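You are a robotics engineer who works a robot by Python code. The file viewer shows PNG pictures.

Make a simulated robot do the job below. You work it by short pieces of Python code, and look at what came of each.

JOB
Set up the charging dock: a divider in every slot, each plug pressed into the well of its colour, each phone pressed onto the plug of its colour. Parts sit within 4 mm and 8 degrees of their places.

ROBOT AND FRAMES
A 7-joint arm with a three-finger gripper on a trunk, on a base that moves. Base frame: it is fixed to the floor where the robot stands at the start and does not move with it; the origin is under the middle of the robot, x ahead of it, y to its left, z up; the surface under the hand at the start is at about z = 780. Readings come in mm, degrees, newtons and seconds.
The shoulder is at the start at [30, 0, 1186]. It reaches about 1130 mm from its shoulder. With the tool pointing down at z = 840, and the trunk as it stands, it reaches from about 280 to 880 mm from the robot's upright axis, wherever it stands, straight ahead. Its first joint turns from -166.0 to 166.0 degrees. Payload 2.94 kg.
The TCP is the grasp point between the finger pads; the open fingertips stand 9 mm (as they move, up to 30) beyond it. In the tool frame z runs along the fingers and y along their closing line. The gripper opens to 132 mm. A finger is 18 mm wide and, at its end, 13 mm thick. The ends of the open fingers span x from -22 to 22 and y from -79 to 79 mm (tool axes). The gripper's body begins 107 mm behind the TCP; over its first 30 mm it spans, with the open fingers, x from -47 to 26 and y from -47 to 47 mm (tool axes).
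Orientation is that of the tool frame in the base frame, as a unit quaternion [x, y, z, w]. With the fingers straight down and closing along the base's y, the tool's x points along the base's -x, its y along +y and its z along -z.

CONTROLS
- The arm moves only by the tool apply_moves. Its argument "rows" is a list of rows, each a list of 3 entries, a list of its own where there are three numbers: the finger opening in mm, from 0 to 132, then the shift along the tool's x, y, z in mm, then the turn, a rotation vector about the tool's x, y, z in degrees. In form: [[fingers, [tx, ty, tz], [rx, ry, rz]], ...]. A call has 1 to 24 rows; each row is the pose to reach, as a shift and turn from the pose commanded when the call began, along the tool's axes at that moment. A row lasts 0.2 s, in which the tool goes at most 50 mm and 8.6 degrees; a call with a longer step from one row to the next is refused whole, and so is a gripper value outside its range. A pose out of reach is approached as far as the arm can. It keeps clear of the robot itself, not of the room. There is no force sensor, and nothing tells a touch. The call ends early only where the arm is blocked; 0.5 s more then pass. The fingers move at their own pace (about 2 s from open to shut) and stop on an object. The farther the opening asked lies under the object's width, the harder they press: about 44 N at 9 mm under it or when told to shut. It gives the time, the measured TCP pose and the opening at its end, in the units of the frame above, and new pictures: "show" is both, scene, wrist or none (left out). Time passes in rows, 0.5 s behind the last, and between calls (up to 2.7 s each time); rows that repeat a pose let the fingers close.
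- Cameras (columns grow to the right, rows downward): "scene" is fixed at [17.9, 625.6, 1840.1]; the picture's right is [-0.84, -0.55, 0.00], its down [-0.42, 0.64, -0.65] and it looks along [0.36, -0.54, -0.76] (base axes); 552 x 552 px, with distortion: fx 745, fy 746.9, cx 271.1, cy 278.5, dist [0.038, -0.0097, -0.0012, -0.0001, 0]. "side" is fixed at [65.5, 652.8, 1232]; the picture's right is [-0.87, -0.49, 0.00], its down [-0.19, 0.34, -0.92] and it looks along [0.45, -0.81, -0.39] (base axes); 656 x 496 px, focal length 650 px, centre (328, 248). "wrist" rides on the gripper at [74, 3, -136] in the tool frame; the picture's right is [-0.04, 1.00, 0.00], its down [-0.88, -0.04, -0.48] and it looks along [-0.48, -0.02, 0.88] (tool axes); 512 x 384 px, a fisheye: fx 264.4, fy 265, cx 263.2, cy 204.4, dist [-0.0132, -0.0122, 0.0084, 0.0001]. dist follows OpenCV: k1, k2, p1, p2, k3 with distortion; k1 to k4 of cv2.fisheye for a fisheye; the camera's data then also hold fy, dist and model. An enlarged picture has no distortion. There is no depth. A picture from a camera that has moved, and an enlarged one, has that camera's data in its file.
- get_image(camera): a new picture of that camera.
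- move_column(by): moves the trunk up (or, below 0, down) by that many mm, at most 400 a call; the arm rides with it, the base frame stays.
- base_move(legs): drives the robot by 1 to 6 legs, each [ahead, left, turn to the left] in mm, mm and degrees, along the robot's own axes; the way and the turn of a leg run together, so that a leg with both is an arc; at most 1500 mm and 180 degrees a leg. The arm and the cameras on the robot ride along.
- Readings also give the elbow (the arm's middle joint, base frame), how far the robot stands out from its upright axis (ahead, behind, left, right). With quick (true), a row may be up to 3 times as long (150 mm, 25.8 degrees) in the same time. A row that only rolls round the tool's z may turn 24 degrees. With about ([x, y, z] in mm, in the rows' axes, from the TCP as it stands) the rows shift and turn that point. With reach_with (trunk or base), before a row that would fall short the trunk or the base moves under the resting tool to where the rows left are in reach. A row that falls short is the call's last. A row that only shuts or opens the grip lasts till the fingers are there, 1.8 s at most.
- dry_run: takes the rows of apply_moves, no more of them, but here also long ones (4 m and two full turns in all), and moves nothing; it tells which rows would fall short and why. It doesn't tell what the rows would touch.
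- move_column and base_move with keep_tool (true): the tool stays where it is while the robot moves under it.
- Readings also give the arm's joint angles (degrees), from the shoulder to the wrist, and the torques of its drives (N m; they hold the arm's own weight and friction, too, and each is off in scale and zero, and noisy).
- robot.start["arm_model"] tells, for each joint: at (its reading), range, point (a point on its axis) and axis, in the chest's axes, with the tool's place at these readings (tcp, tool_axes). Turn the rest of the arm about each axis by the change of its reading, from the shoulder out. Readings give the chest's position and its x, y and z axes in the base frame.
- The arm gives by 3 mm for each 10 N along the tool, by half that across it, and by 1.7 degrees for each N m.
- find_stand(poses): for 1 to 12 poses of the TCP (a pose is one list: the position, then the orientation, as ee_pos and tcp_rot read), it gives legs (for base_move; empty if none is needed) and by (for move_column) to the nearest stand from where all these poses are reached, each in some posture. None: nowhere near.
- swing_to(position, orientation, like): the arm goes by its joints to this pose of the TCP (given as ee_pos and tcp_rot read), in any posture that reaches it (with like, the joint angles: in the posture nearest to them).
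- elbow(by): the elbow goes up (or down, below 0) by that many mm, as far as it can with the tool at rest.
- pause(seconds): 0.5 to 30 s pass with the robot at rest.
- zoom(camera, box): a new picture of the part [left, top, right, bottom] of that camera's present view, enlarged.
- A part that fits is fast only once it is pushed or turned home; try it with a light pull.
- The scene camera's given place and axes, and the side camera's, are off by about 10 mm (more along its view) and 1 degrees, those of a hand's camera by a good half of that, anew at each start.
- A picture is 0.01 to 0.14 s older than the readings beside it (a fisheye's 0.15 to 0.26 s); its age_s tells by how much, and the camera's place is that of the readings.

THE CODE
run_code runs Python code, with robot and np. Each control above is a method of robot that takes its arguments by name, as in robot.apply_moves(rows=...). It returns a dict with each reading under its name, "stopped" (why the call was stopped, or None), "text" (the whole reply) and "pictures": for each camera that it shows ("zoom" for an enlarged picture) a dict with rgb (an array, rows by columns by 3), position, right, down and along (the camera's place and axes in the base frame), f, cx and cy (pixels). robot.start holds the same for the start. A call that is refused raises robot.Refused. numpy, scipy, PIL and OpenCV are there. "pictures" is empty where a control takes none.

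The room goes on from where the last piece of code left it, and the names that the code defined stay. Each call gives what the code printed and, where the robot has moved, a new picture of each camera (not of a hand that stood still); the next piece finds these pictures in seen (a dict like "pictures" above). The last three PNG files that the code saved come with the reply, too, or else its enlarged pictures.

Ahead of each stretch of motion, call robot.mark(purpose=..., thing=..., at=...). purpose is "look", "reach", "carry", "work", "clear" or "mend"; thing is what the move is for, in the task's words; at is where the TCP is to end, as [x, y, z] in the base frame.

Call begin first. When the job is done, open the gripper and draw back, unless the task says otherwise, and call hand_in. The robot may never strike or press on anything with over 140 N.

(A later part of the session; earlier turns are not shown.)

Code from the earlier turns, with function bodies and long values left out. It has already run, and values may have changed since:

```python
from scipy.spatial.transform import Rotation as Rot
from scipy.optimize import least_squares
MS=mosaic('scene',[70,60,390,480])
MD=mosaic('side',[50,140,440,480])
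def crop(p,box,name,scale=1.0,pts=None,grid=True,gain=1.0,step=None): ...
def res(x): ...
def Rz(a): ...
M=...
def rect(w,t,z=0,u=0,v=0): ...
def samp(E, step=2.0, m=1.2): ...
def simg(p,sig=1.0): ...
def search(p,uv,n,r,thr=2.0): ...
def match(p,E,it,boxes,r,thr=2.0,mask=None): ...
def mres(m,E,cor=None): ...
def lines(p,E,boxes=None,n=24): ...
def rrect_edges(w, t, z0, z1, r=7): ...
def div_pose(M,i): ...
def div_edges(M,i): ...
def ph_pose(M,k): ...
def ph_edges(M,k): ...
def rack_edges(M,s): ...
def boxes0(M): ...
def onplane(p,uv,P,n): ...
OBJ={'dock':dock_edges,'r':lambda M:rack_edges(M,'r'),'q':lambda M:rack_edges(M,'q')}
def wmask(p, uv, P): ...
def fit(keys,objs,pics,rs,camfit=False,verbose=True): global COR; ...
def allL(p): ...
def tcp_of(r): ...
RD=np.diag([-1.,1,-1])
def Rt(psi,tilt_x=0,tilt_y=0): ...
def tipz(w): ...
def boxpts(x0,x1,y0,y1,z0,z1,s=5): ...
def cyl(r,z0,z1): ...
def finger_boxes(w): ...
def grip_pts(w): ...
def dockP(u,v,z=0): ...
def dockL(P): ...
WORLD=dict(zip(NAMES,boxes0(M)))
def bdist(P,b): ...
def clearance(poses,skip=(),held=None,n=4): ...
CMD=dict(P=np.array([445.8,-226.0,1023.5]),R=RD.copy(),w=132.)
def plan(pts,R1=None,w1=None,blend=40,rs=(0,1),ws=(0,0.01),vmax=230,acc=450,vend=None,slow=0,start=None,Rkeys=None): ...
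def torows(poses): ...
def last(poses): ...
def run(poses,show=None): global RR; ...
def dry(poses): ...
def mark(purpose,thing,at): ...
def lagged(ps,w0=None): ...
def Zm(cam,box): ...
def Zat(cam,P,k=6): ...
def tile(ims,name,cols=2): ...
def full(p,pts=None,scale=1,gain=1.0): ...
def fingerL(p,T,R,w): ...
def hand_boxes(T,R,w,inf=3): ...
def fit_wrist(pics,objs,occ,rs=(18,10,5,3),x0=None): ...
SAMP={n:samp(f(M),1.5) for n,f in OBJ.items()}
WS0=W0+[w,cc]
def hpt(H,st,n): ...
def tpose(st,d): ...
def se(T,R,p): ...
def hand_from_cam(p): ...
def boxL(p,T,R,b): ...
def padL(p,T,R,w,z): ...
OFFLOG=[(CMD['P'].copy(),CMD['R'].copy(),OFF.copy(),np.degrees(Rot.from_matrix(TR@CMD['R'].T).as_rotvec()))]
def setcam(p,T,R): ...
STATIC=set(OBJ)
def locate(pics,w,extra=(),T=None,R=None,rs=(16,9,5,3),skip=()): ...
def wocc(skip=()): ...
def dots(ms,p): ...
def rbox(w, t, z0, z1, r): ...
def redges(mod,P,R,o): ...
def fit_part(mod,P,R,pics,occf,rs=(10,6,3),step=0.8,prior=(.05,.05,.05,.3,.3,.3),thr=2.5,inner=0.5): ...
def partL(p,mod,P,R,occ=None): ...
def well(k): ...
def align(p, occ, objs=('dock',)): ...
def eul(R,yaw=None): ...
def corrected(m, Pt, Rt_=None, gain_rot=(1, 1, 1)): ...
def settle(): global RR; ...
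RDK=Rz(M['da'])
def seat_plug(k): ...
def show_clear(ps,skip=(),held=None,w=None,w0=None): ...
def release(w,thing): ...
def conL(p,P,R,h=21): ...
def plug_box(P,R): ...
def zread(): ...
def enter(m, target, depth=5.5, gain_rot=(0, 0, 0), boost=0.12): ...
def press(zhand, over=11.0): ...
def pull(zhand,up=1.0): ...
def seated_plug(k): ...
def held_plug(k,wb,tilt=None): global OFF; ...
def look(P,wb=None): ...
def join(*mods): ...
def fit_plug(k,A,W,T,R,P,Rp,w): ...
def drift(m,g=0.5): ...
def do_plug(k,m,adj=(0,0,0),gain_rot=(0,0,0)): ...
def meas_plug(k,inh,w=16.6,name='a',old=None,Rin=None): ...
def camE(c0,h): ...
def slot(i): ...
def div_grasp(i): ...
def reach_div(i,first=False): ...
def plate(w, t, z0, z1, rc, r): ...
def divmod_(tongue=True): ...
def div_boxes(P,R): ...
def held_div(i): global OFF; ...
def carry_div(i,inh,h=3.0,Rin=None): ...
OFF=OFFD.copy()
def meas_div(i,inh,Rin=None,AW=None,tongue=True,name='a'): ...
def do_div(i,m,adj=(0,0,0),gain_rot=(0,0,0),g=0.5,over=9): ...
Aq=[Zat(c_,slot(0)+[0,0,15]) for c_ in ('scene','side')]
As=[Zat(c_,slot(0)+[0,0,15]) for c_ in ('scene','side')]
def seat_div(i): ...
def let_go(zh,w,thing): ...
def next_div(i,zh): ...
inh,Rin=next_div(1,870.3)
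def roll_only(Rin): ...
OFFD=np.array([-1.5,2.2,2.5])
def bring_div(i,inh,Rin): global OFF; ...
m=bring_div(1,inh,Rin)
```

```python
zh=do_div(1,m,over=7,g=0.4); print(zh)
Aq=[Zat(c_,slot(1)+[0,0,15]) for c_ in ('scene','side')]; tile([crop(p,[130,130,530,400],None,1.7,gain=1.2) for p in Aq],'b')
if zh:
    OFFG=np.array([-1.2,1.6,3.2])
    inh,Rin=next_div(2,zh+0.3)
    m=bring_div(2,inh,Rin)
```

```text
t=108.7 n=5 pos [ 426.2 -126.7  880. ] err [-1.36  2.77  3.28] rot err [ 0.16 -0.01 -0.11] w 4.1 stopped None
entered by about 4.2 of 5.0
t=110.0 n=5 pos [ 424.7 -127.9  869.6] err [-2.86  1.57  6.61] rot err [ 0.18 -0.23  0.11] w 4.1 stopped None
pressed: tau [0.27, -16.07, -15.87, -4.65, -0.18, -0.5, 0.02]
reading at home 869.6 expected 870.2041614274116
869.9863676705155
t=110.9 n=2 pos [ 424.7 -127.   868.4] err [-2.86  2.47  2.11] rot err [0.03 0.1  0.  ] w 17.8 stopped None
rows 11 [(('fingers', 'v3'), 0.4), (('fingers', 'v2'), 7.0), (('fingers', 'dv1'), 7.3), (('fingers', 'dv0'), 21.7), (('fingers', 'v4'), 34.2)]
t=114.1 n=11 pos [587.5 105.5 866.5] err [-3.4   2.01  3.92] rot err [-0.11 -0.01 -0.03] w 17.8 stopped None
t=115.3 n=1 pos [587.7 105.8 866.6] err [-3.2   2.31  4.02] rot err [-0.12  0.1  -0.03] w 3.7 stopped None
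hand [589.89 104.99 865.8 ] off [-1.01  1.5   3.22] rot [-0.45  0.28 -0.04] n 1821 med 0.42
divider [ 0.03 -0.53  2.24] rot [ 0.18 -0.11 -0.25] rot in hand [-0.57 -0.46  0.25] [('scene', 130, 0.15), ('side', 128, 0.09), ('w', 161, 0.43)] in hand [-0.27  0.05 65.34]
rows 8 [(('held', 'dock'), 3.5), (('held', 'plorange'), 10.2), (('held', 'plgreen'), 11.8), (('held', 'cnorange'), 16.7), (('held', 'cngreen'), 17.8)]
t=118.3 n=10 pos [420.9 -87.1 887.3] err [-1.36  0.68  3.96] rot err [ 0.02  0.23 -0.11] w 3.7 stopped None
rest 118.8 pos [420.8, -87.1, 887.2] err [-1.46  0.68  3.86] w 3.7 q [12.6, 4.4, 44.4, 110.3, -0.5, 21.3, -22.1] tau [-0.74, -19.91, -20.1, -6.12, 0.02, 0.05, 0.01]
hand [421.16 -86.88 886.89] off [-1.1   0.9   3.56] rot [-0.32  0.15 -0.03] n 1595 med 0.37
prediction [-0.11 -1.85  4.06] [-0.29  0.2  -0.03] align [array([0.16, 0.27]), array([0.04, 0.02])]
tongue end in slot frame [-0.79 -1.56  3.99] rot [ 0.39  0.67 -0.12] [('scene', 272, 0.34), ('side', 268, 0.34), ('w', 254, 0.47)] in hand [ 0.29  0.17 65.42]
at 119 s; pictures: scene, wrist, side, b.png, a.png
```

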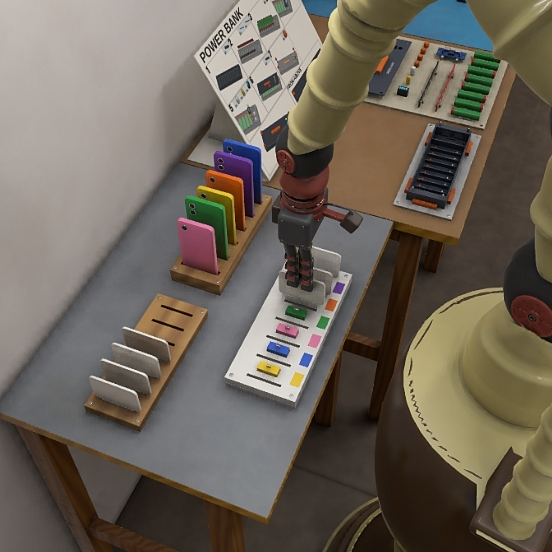

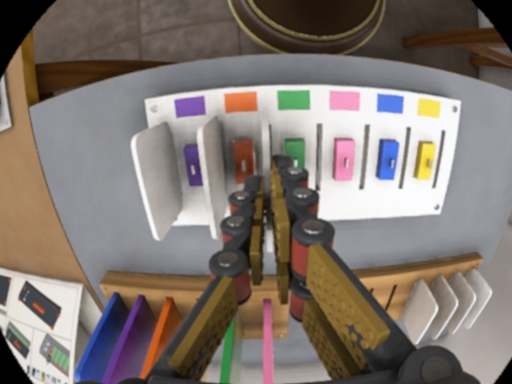

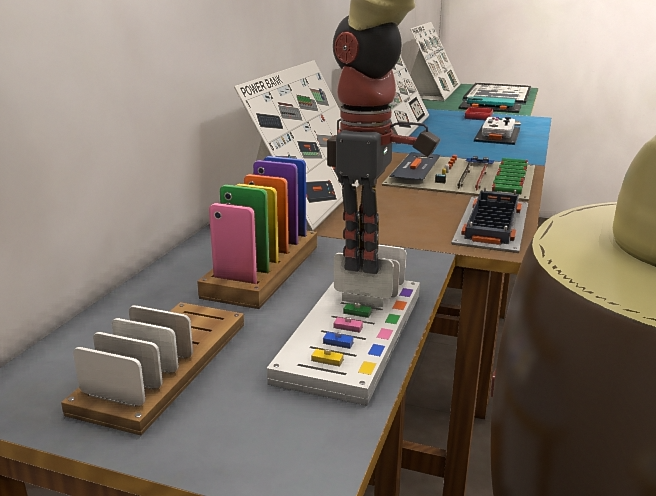

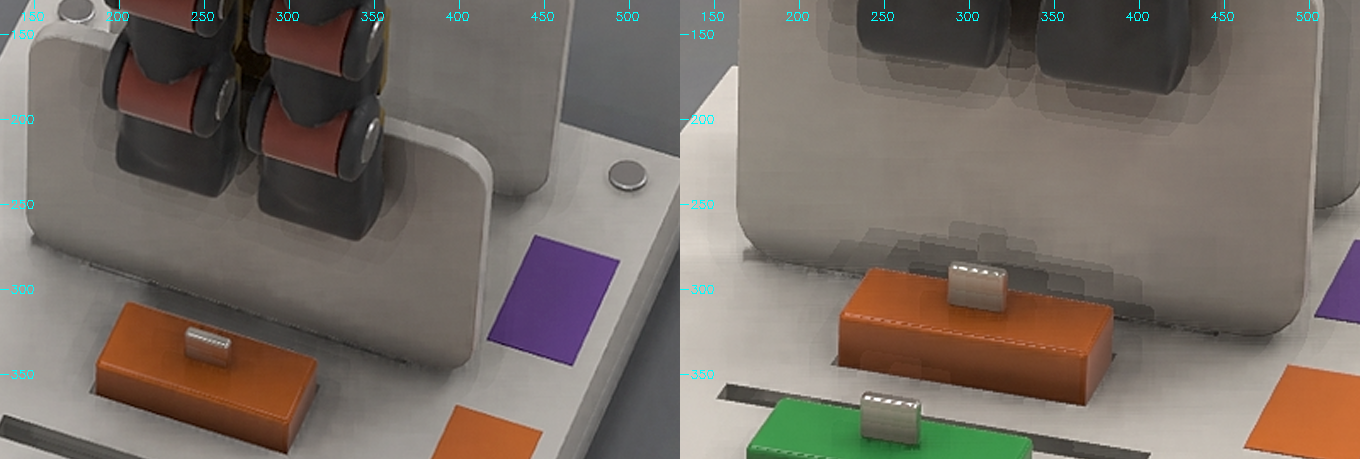

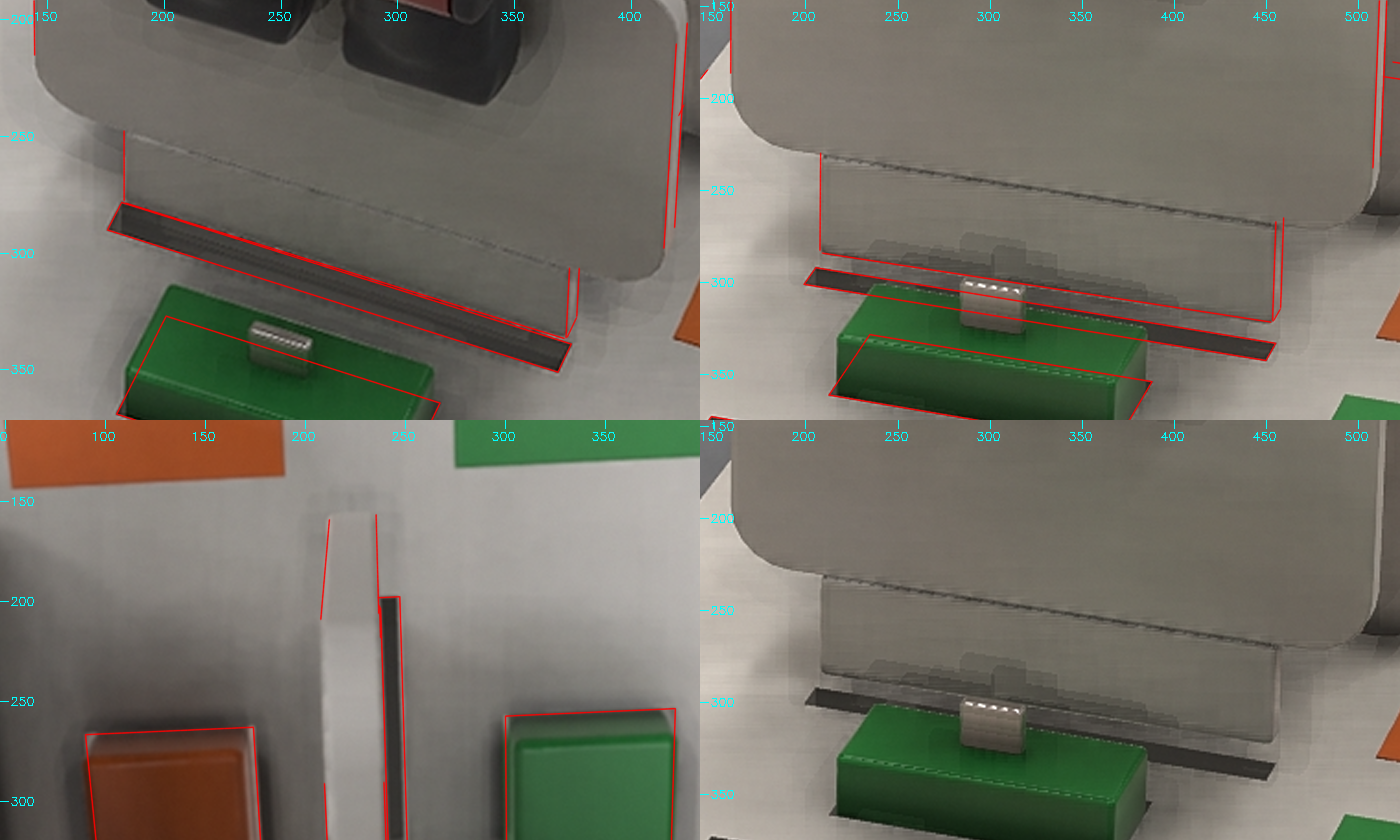

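```python
def bring_div(i,inh,Rin):
    global OFF
    inh=inh+[0.55,0.05,0.1]; carry_div(i,inh,3.0); OFF=OFFD.copy()
    return meas_div(i,inh)
def cycle(i,m,**kw):
    zh=do_div(i,m,over=7,**kw); print(zh)
    Aq=[Zat(c_,slot(i)+[0,0,15]) for c_ in ('scene','side')]; tile([crop(p,[130,130,530,400],None,1.7,gain=1.2) for p in Aq],'b')
    if zh and i<6:
        inh,Rin=next_div(i+1,zh+0.3)
        return bring_div(i+1,inh,Rin)
    return zh
OFFD=np.array([-1.1,2.0,2.8])
m_=cycle(2,m,g=0.45,gain_rot=(0,0.7,0))
```

```text
t=120.2 n=5 pos [420.3 -84.6 877.9] err [-1.95  2.25  3.55] rot err [-0.03  0.34  0.12] w 3.7 stopped None
entered by about 5.3 of 5.0
t=121.3 n=5 pos [420.3 -83.5 869.7] err [-1.95  3.35  7.8 ] rot err [-0.14  0.33  0.12] w 3.7 stopped None
pressed: tau [-2.23, -15.62, -16.22, -4.61, 0.38, -0.53, 0.09]
reading at home 869.7 expected 869.2064106266464
868.9008621163298
t=122.4 n=2 pos [419.8 -83.6 865.6] err [-2.45  3.25  0.4 ] rot err [-0.02  0.23  0.12] w 18.2 stopped None
rows 11 [(('fingers', 'v4'), 0.4), (('fingers', 'dv2'), 5.8), (('fingers', 'v3'), 7.0), (('fingers', 'dv1'), 21.8), (('fingers', 'v5'), 34.2)]
t=125.6 n=11 pos [581.8 137.2 866.3] err [-3.13  0.19  3.72] rot err [ 0.01 -0.11  0.08] w 18.2 stopped None
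t=127.0 n=1 pos [581.3 137.3 866.6] err [-3.63  0.29  4.02] rot err [-0.11 -0.01  0.08] w 4.0 stopped None
hand [583.78 138.23 866.98] off [-1.15  1.22  4.4 ] rot [-0.36  0.17  0.11] n 1678 med 0.38
divider [-0.32 -0.72  2.41] rot [ 0.28 -0.1  -0.11] rot in hand [-0.61 -0.33  0.25] [('scene', 128, 0.13), ('side', 131, 0.13), ('w', 161, 0.31)] in hand [ 0.04  0.04 66.35]
rows 8 [(('held', 'dock'), 3.4), (('held', 'plgreen'), 10.5), (('held', 'plpink'), 11.5), (('held', 'cngreen'), 17.0), (('held', 'cnpink'), 17.4)]
t=129.9 n=10 pos [412.4 -45.8 886.6] err [-2.4   0.31  2.46] rot err [-0.11 -0.01  0.12] w 4.0 stopped None
rest 130.4 pos [412.3, -45.8, 886.6] err [-2.5   0.31  2.46] w 4.0 q [6.8, 2.4, 45.4, 112.4, 0.0, 19.6, -17.0] tau [-0.83, -18.55, -19.9, -5.81, -0.04, 0.01, -0.03]
hand [413.29 -44.76 886.88] off [-1.51  1.35  2.74] rot [-0.36  0.09  0.1 ] n 1531 med 0.39
prediction [-0.73 -1.05  2.94] [-0.34  0.15  0.1 ] align [array([0.24, 0.17]), array([0.04, 0.02])]
tongue end in slot frame [-0.14 -1.19  1.85] rot [ 0.07  0.07 -0.16] [('scene', 259, 0.29), ('side', 238, 0.39), ('w', 173, 0.31)] in hand [ 0.01 -0.14 67.55]
at 130 s; pictures: scene, wrist, side, b.png, a.png
```

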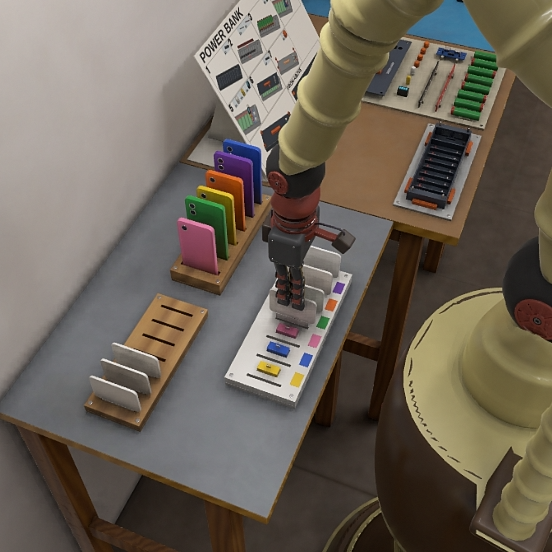

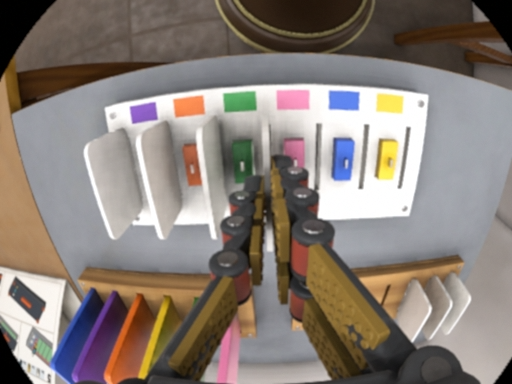

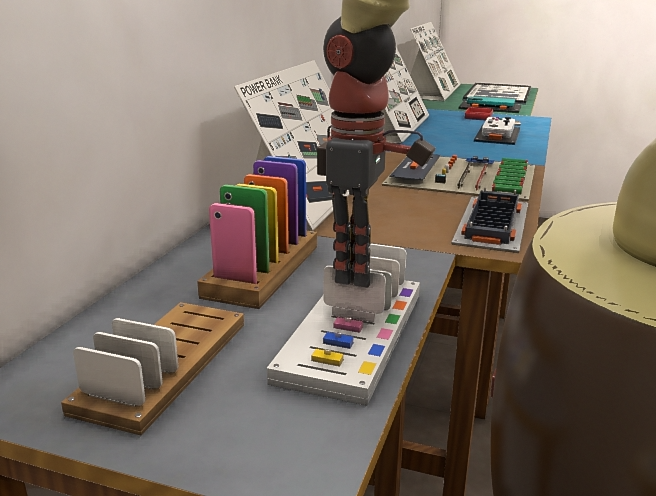

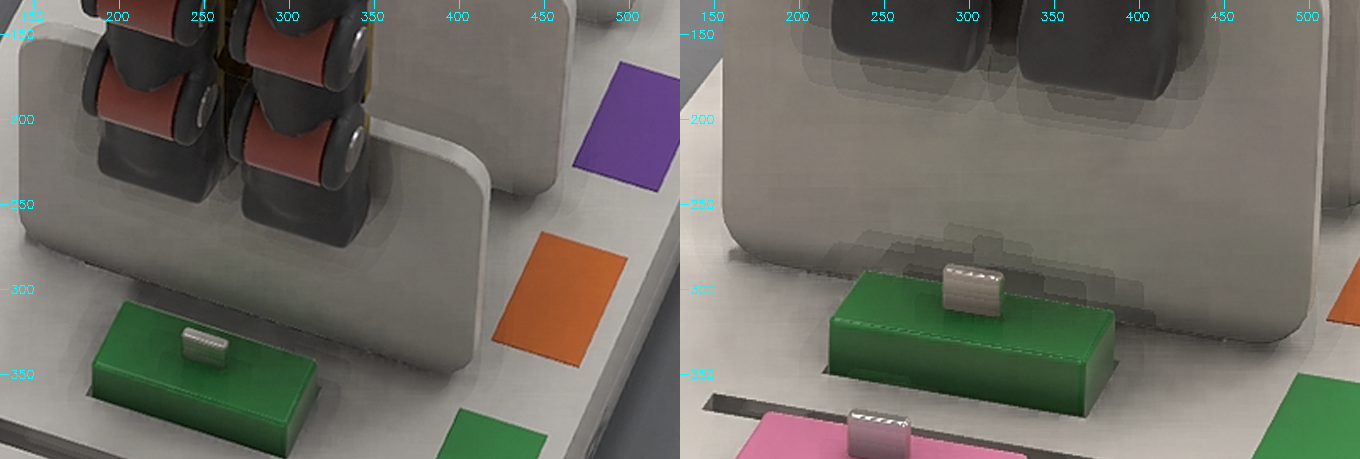

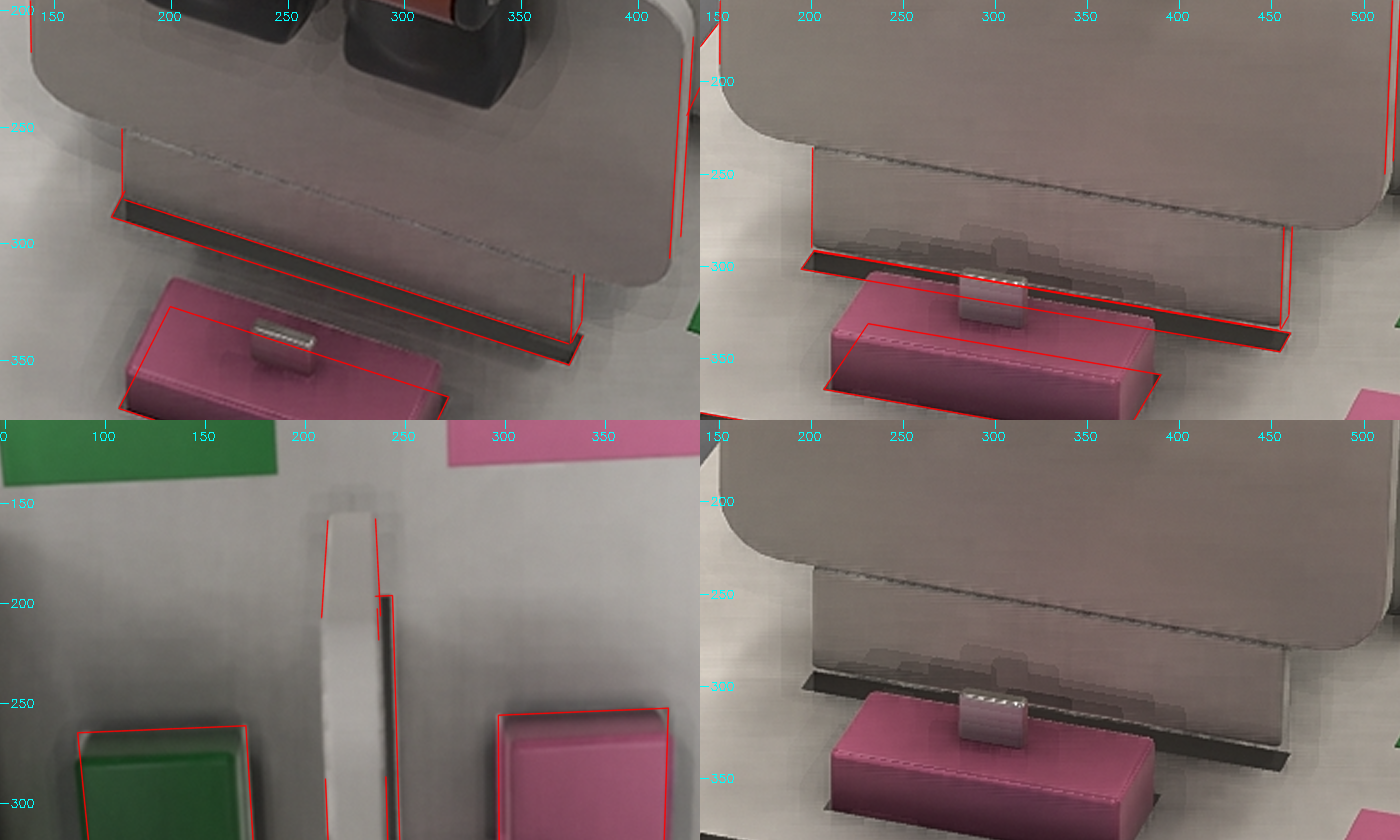

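```python
OFFD=np.array([-1.3,1.7,2.8])
m=m_; m_=cycle(3,m,g=0.45)
```

```text
t=131.7 n=5 pos [411.6 -42.4 879. ] err [-3.08  2.94  1.7 ] rot err [-0.13  0.22  0.  ] w 4.0 stopped None
entered by about 5.8 of 5.0
t=132.8 n=5 pos [411.3 -43.7 871.3] err [-3.38  1.64  7.26] rot err [-0.12  0.1   0.  ] w 4.0 stopped None
pressed: tau [-0.36, -15.39, -16.6, -4.7, 0.02, -0.35, 0.06]
reading at home 871.3 expected 870.7530964777402
871.0363004825913
t=133.7 n=2 pos [412.1 -43.2 871.2] err [-2.58  2.14  3.86] rot err [-0.25  0.21  0.  ] w 18.0 stopped None
rows 11 [(('fingers', 'v5'), 0.3), (('fingers', 'v4'), 6.8), (('fingers', 'dv3'), 7.3), (('fingers', 'dv2'), 22.1), (('fingers', 'v6'), 33.9)]
t=137.1 n=11 pos [575.2 172.6 866.5] err [-3.62  1.84  3.92] rot err [-0.25  0.21 -0.03] w 18.0 stopped None
t=138.5 n=1 pos [576.  171.7 866. ] err [-2.82  0.94  3.42] rot err [-0.36  0.2  -0.03] w 4.1 stopped None
hand [577.03 172.69 866.11] off [-1.78  1.94  3.53] rot [-0.46  0.22  0.13] n 1385 med 0.37
divider [ 0.29 -0.37  2.35] rot [-0.33 -0.19  0.05] rot in hand [-0.08 -0.49  0.11] [('scene', 121, 0.16), ('side', 126, 0.33), ('w', 158, 0.15)] in hand [-1.15 -0.34 65.54]
rows 8 [(('held', 'dock'), 3.4), (('held', 'plblue'), 10.8), (('held', 'plpink'), 11.2), (('held', 'cnblue'), 16.9), (('held', 'cnpink'), 17.7)]
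t=141.1 n=10 pos [404.5  -1.3 885.2] err [-1.91  3.    1.86] rot err [-0.24  0.09  0.  ] w 4.1 stopped None
rest 141.6 pos [404.2, -1.0, 884.9] err [-2.21  3.3   1.56] w 4.1 q [0.2, 1.3, 46.2, 113.6, -0.4, 18.9, -10.0] tau [-0.29, -18.11, -19.27, -5.2, 0.13, 0.01, -0.01]
hand [408.6   -0.6  885.22] off [2.19 3.69 1.89] rot [-0.92  2.8   0.13] n 1268 med 0.77
prediction [-0.29  0.76  2.16] [-0.42  2.92  0.13] align [array([0.18, 0.28]), array([ 0.07, -0.06])]
tongue end in slot frame [-0.6   1.01  1.96] rot [-0.04  0.65 -0.07] [('scene', 244, 0.6), ('side', 220, 0.5), ('w', 177, 0.48)] in hand [ 0.27 -0.13 65.87]
at 142 s; pictures: scene, wrist, side, b.png, a.png
```

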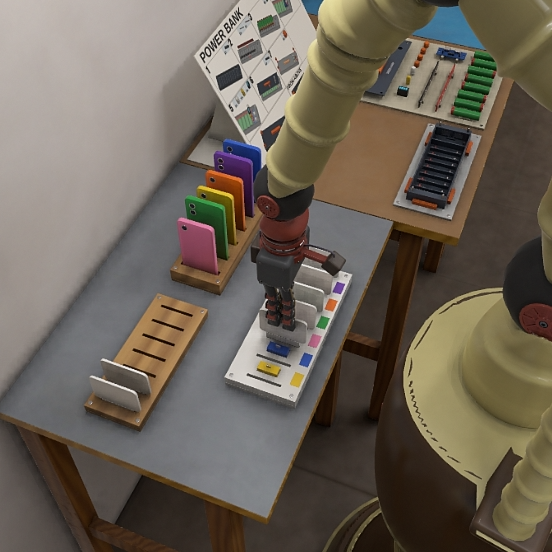

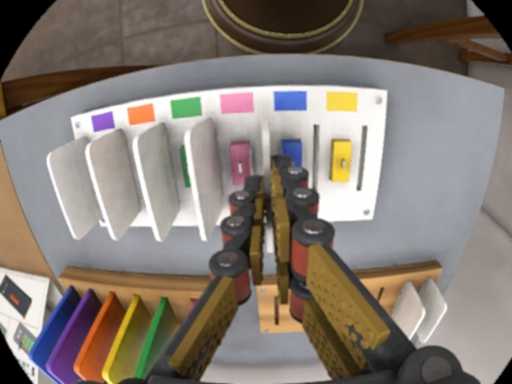

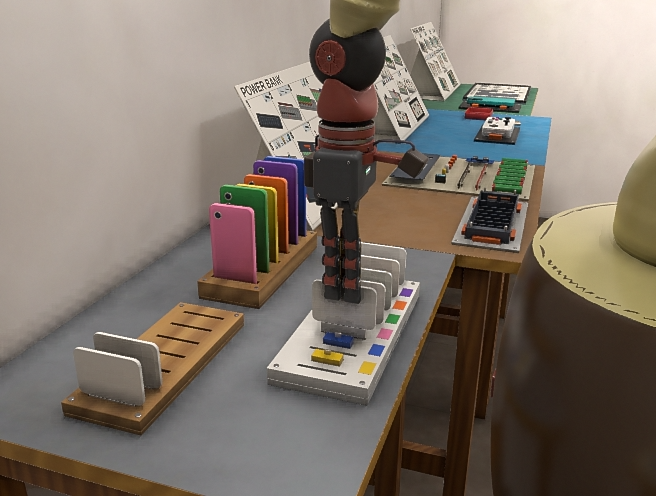

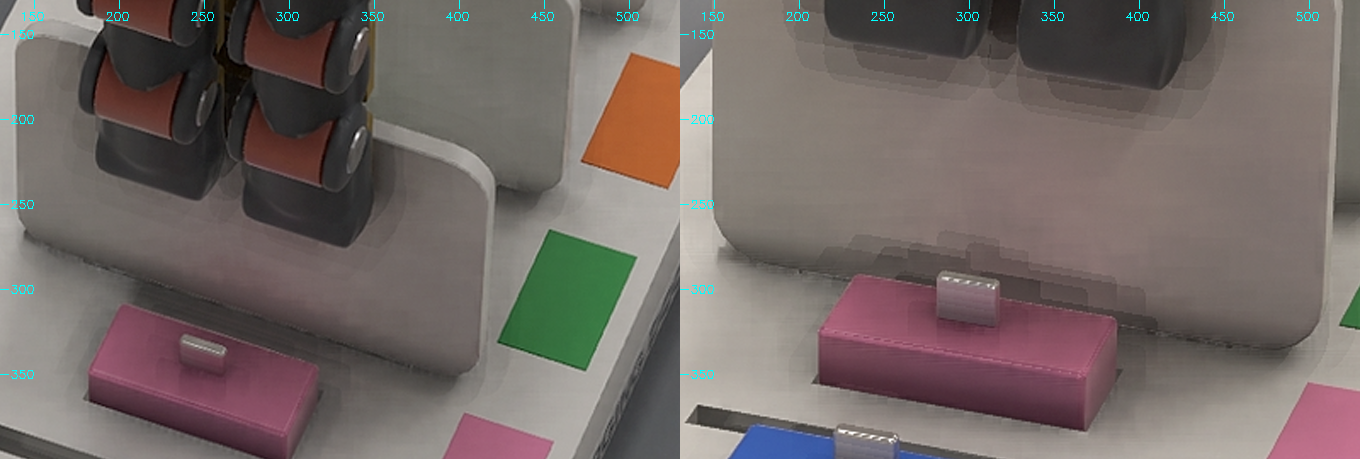

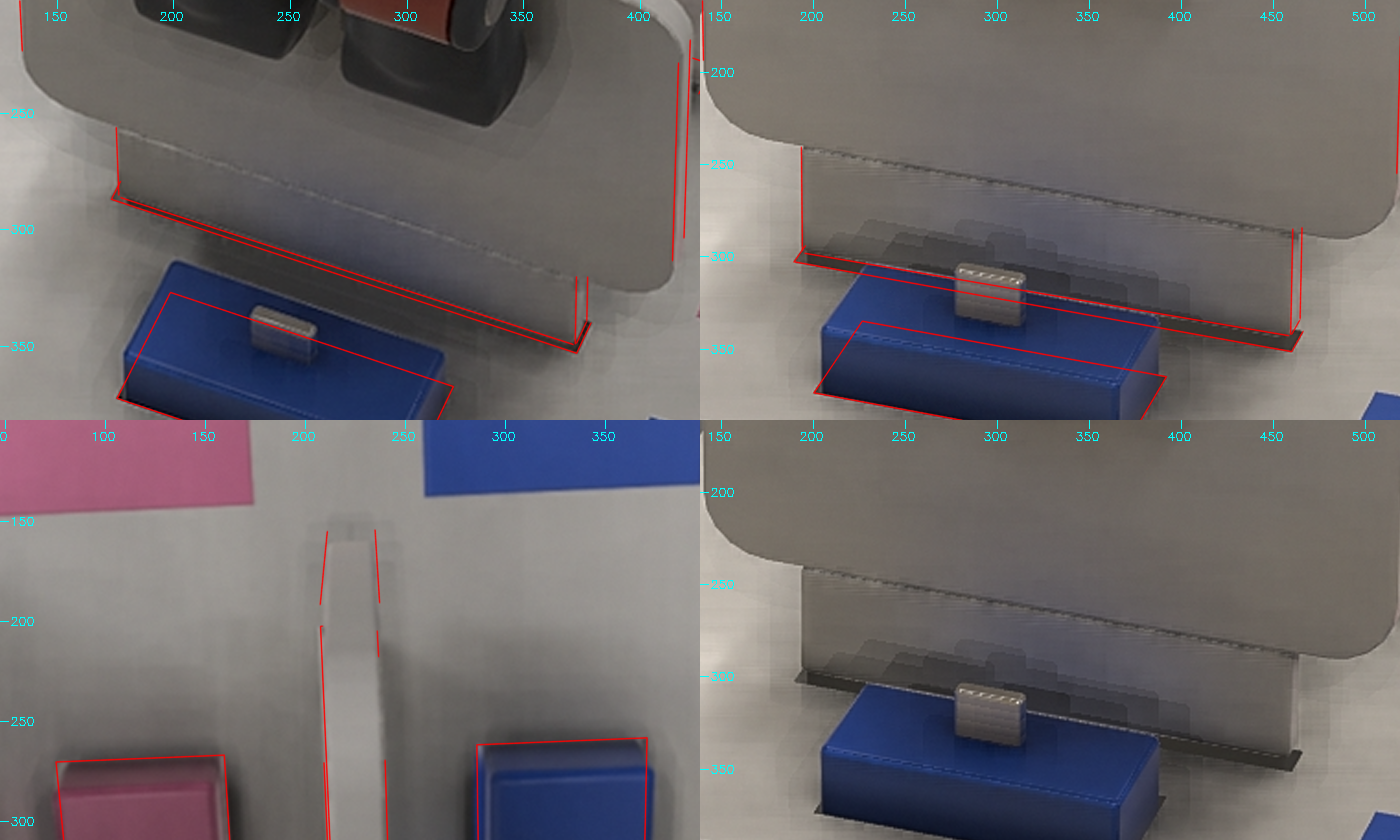

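```python
OFFLOG.pop()
M.update(au=-50.,aW=16.,aL=26.,az=0.1)
def label_edges(M): return np.array(sum([rect(M['aW'],M['aL'],M['az'],M['au'],(i-2.5)*42) for i in range(6)],[]))@Rz(M['da']).T+[M['dx'],M['dy'],M['zt']+M['dH']]
OBJ['lab']=label_edges; SAMP['lab']=samp(label_edges(M),1.0)
fit(['au','aW','aL','az'],['lab'],[MS,MD]+WS0[:2],[4,3]); print([M[k_] for k_ in ('au','aW','aL','az')])
STATIC.add('lab')
def fit_wrist(pics,objs,occ,rs=(18,10,5,3),x0=None):
    x=np.zeros(6) if x0 is None else np.array(x0,float); EE={n:OBJ[n](M) for n in objs}
    for n_,r_ in enumerate(list(rs)+[2.5]):
        for p in pics: p['dp']=x.copy()
        ms=[(n,m) for n in objs for m in (match(p,EE[n],SAMP[n],occ,r_,thr=3) for p in pics) if m]
        pr=np.array([.05,.05,.05]+[60 if r_>9 else 2]*3)
        def f(x):
            for p in pics: p['dp']=x
            e=np.concatenate([mres(m,EE[n])*(2.0 if n in('dock','lab') else 1) for n,m in ms]); c_=max(0.7,r_/6)
            return np.r_[np.sign(e)*c_*np.sqrt(np.log1p((e/c_)**2)),x*pr]
        s=least_squares(f,x,max_nfev=25); x=s.x
    for p in pics: p['dp']=x.copy()
    return x,len(s.fun),np.median(np.abs(s.fun)),None
WB=([215,130,330,245],[290,75,390,200],[130,80,250,200],[30,100,160,250],[340,100,470,260],[320,240,450,350],[50,250,200,380])
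m=meas_div(4,np.array([-0.6,-0.2,65.7]))
```

```text
4 1372 0.16571311811728723
3 1372 0.16155282068027343
[np.float64(-49.994311644623245), np.float64(16.05539208084927), np.float64(26.251212398967283), np.float64(0.07800430111528121)]
hand [404.77  -1.06 885.37] off [-1.64  3.24  2.03] rot [-0.52  0.09  0.1 ] n 2610 med 0.37
prediction [-0.32  0.96  2.18] [-0.5   0.18  0.1 ] align [array([0.18, 0.28]), array([ 0.07, -0.06])]
tongue end in slot frame [-0.54  1.2   2.27] rot [-0.11  0.23  0.05] [('scene', 248, 0.42), ('side', 262, 0.37), ('w', 170, 0.3)] in hand [-0.38 -0.06 65.61]
at 142 s; pictures: a.png
```

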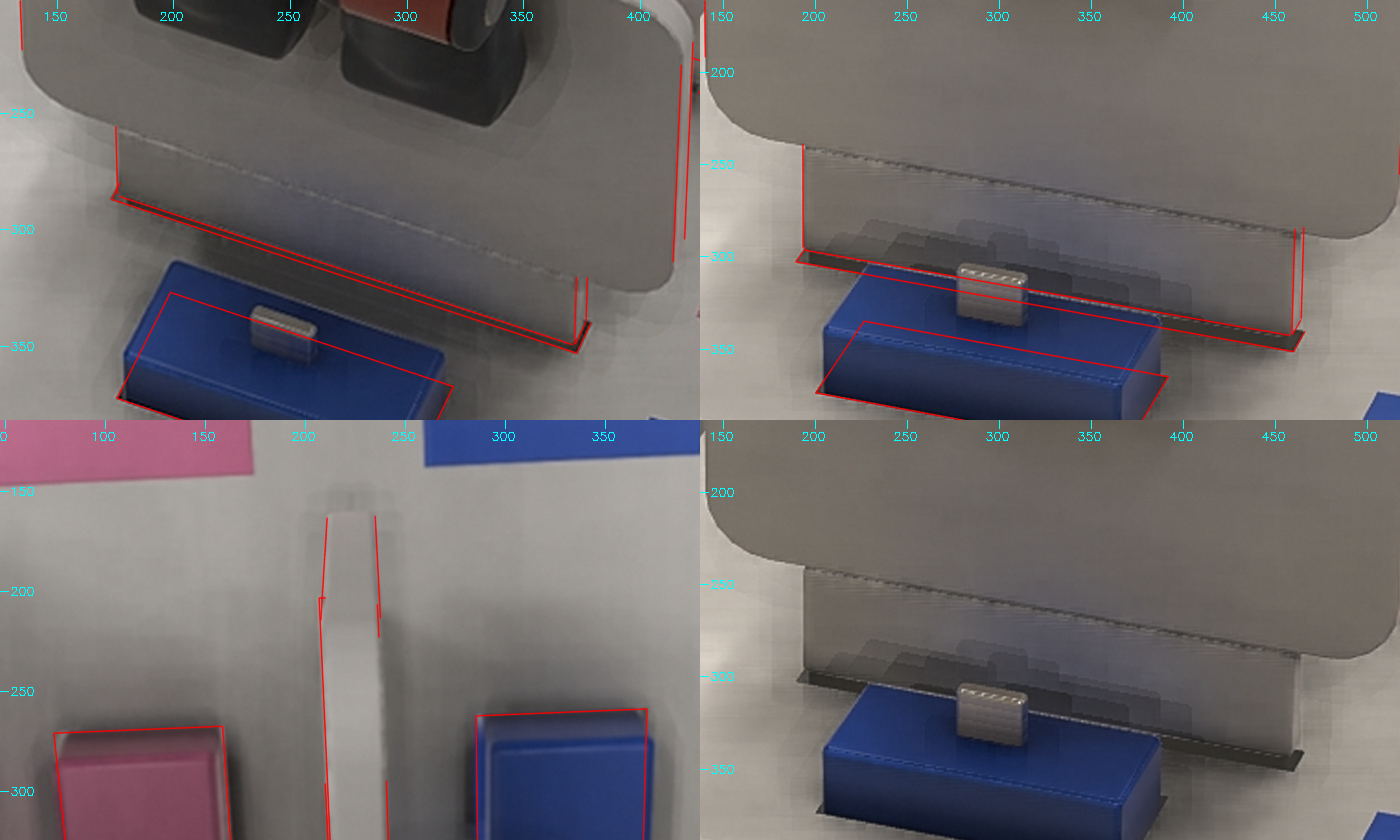

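```python
OFFD=np.array([-1.4,2.1,2.6])
m_=cycle(4,m,g=0.45)
```

```text
t=143.0 n=5 pos [405.3  -3.2 878.8] err [-1.74  1.76  2.73] rot err [-0.04  0.46  0.12] w 4.1 stopped None
entered by about 3.8 of 5.0
t=144.3 n=5 pos [404.1  -2.8 869.8] err [-2.94  2.16  7.7 ] rot err [-0.26  0.32  0.12] w 4.1 stopped None
pressed: tau [-0.67, -14.35, -16.21, -4.96, -0.02, -0.77, 0.11]
reading at home 869.8 expected 868.631992484612
869.1021333646528
t=145.2 n=2 pos [404.6  -2.3 868.7] err [-2.44  2.66  3.3 ] rot err [ 0.01 -0.11  0.12] w 17.9 stopped None
rows 11 [(('fingers', 'v6'), 0.3), (('fingers', 'dv4'), 6.4), (('fingers', 'v5'), 6.9), (('fingers', 'dv3'), 20.4), (('fingers', 'drack'), 38.4)]
t=147.9 n=11 pos [570.7 207.9 866.6] err [-2.16  3.69  4.02] rot err [ 0.01 -0.11  0.08] w 17.9 stopped None
t=149.0 n=1 pos [569.  206.1 865.2] err [-3.86  1.89  2.62] rot err [-0.1  -0.12  0.08] w 4.1 stopped None
hand [571.   205.82 866.36] off [-1.86  1.62  3.78] rot [-0.11 -0.15  0.17] n 1195 med 0.33
divider [ 0.18 -0.39  2.26] rot [-0.09 -0.05  0.03] rot in hand [-0.04  0.08  0.17] [('scene', 119, 0.24), ('side', 127, 0.24), ('w', 160, 0.28)] in hand [-0.67 -0.37 65.88]
rows 8 [(('held', 'dock'), 3.6), (('held', 'plblue'), 10.8), (('held', 'plyellow'), 11.2), (('held', 'cnblue'), 17.3), (('held', 'cnyellow'), 17.3)]
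t=151.8 n=10 pos [398.5  40.  887.9] err [-1.11  3.23  4.03] rot err [-0.1  -0.12  0.12] w 4.1 stopped None
rest 152.3 pos [398.4, 40.0, 888.0] err [-1.21  3.23  4.13] w 4.1 q [-6.0, 0.4, 46.5, 114.3, 0.0, 18.6, -4.2] tau [-1.0, -17.21, -19.22, -5.68, 0.07, -0.08, 0.11]
hand [398.44  39.33 887.83] off [-1.17  2.56  3.96] rot [-0.28 -0.25  0.11] n 2276 med 0.36
prediction [ 0.59 -0.03  4.36] [-0.32 -0.2   0.11] align [array([0.11, 0.15]), array([-0.08,  0.04])]
tongue end in slot frame [0.21 0.2  5.18] rot [-0.    0.16 -0.03] [('scene', 271, 0.3), ('side', 277, 0.49), ('w', 158, 0.61)] in hand [ 0.16 -0.17 65.16]
at 152 s; pictures: scene, wrist, side, b.png, a.png
```

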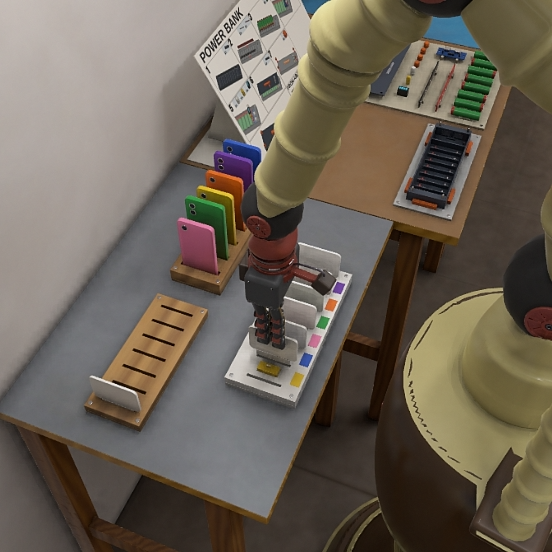

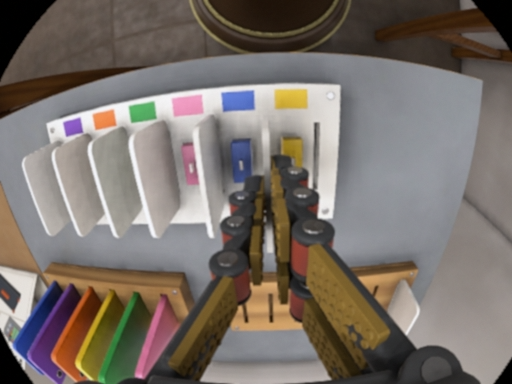

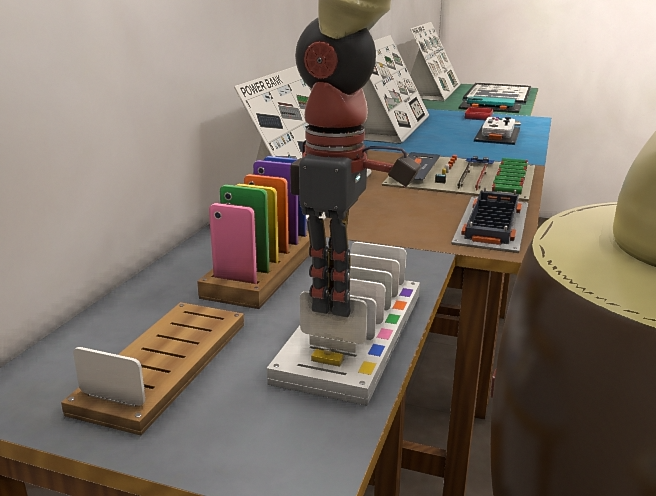

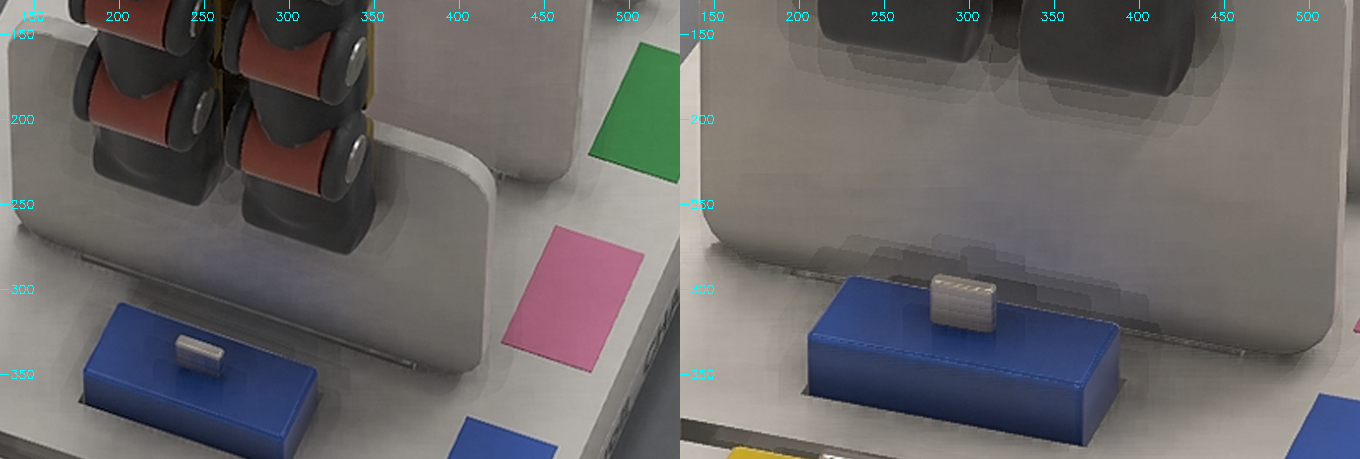

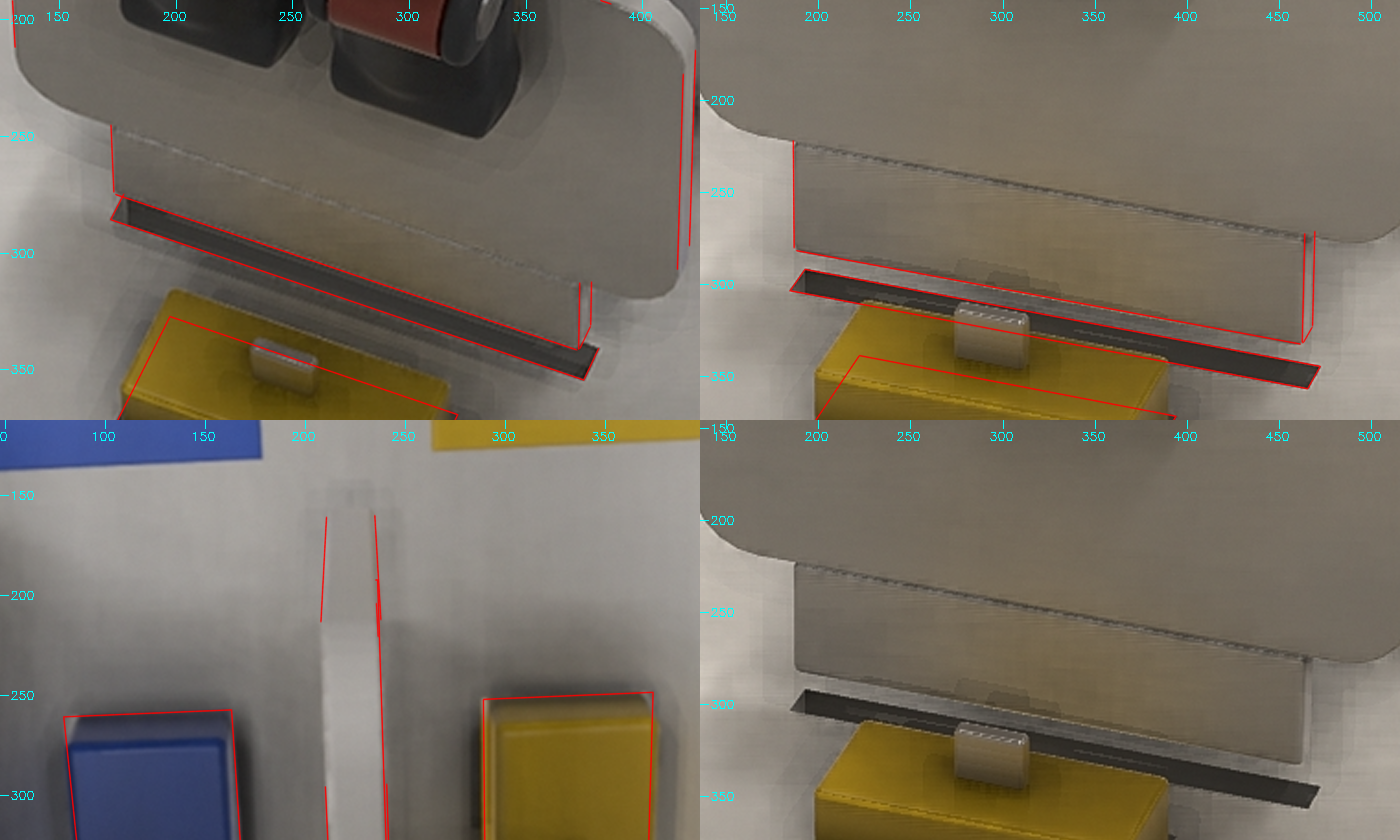

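```python
m=m_; m_=cycle(5,m,g=0.45)
```

```text
t=153.6 n=5 pos [398.9  39.3 875.9] err [-0.64  2.64  2.21] rot err [-0.1  -0.12  0.12] w 4.1 stopped None
entered by about 6.9 of 5.0
t=154.7 n=5 pos [397.5  38.8 869. ] err [-2.04  2.14  7.35] rot err [-0.1  -0.12  0.12] w 4.1 stopped None
pressed: tau [-0.97, -14.05, -16.02, -4.33, 0.07, -0.52, 0.1]
reading at home 869.0 expected 868.8206015403184
868.6530496967856
t=155.8 n=2 pos [397.7  40.  868.2] err [-1.84  3.34  3.25] rot err [-0.23 -0.02  0.12] w 17.9 stopped None
rows 11 [(('fingers', 'dv5'), 5.9), (('fingers', 'v6'), 6.9), (('fingers', 'dv4'), 20.3), (('fingers', 'drack'), 38.4), (('fingers', 'cnblue'), 46.7)]
t=159.1 n=11 pos [565.6 242.3 866.2] err [-1.3   4.63  3.62] rot err [-0.23 -0.02  0.08] w 17.9 stopped None
t=160.7 n=1 pos [565.7 242.7 866.3] err [-1.2   5.03  3.72] rot err [-0.35  0.08  0.08] w 4.3 stopped None
hand [564.99 240.57 866.75] off [-1.91  2.9   4.17] rot [-0.3  -0.19  0.14] n 972 med 0.23
divider [0.15 0.19 2.16] rot [-0.82  0.03 -0.08] rot in hand [0.48 0.17 0.26] [('scene', 118, 0.21), ('side', 156, 0.24), ('w', 156, 0.28)] in hand [-0.46 -0.84 66.38]
rows 8 [(('held', 'dock'), 3.6), (('held', 'plyellow'), 11.3), (('held', 'cnyellow'), 17.8), (('fingers', 'dv5'), 25.3), (('held', 'dv5'), 38.3)]
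t=163.3 n=10 pos [388.7  81.8 887.5] err [-3.67  3.18  3.12] rot err [-0.23 -0.02  0.12] w 4.3 stopped None
rest 163.8 pos [388.9, 81.9, 887.5] err [-3.47  3.28  3.12] w 4.3 q [-12.9, 0.2, 46.8, 114.2, -0.6, 18.8, 3.3] tau [-0.87, -17.85, -19.52, -5.35, 0.14, -0.1, 0.03]
hand [390.18  82.   887.1 ] off [-2.19  3.39  2.73] rot [-0.49 -0.08  0.11] n 2225 med 0.34
prediction [-0.56  0.7   3.14] [-0.5   0.01  0.11] align [array([0.12, 0.08]), array([-0.16, -0.03])]
tongue end in slot frame [-0.9   1.15  3.83] rot [-0.22  0.24 -0.26] [('scene', 273, 0.58), ('side', 278, 0.37), ('w', 167, 0.68)] in hand [ 0.37 -0.42 65.79]
at 164 s; pictures: scene, wrist, side, b.png, a.png
```

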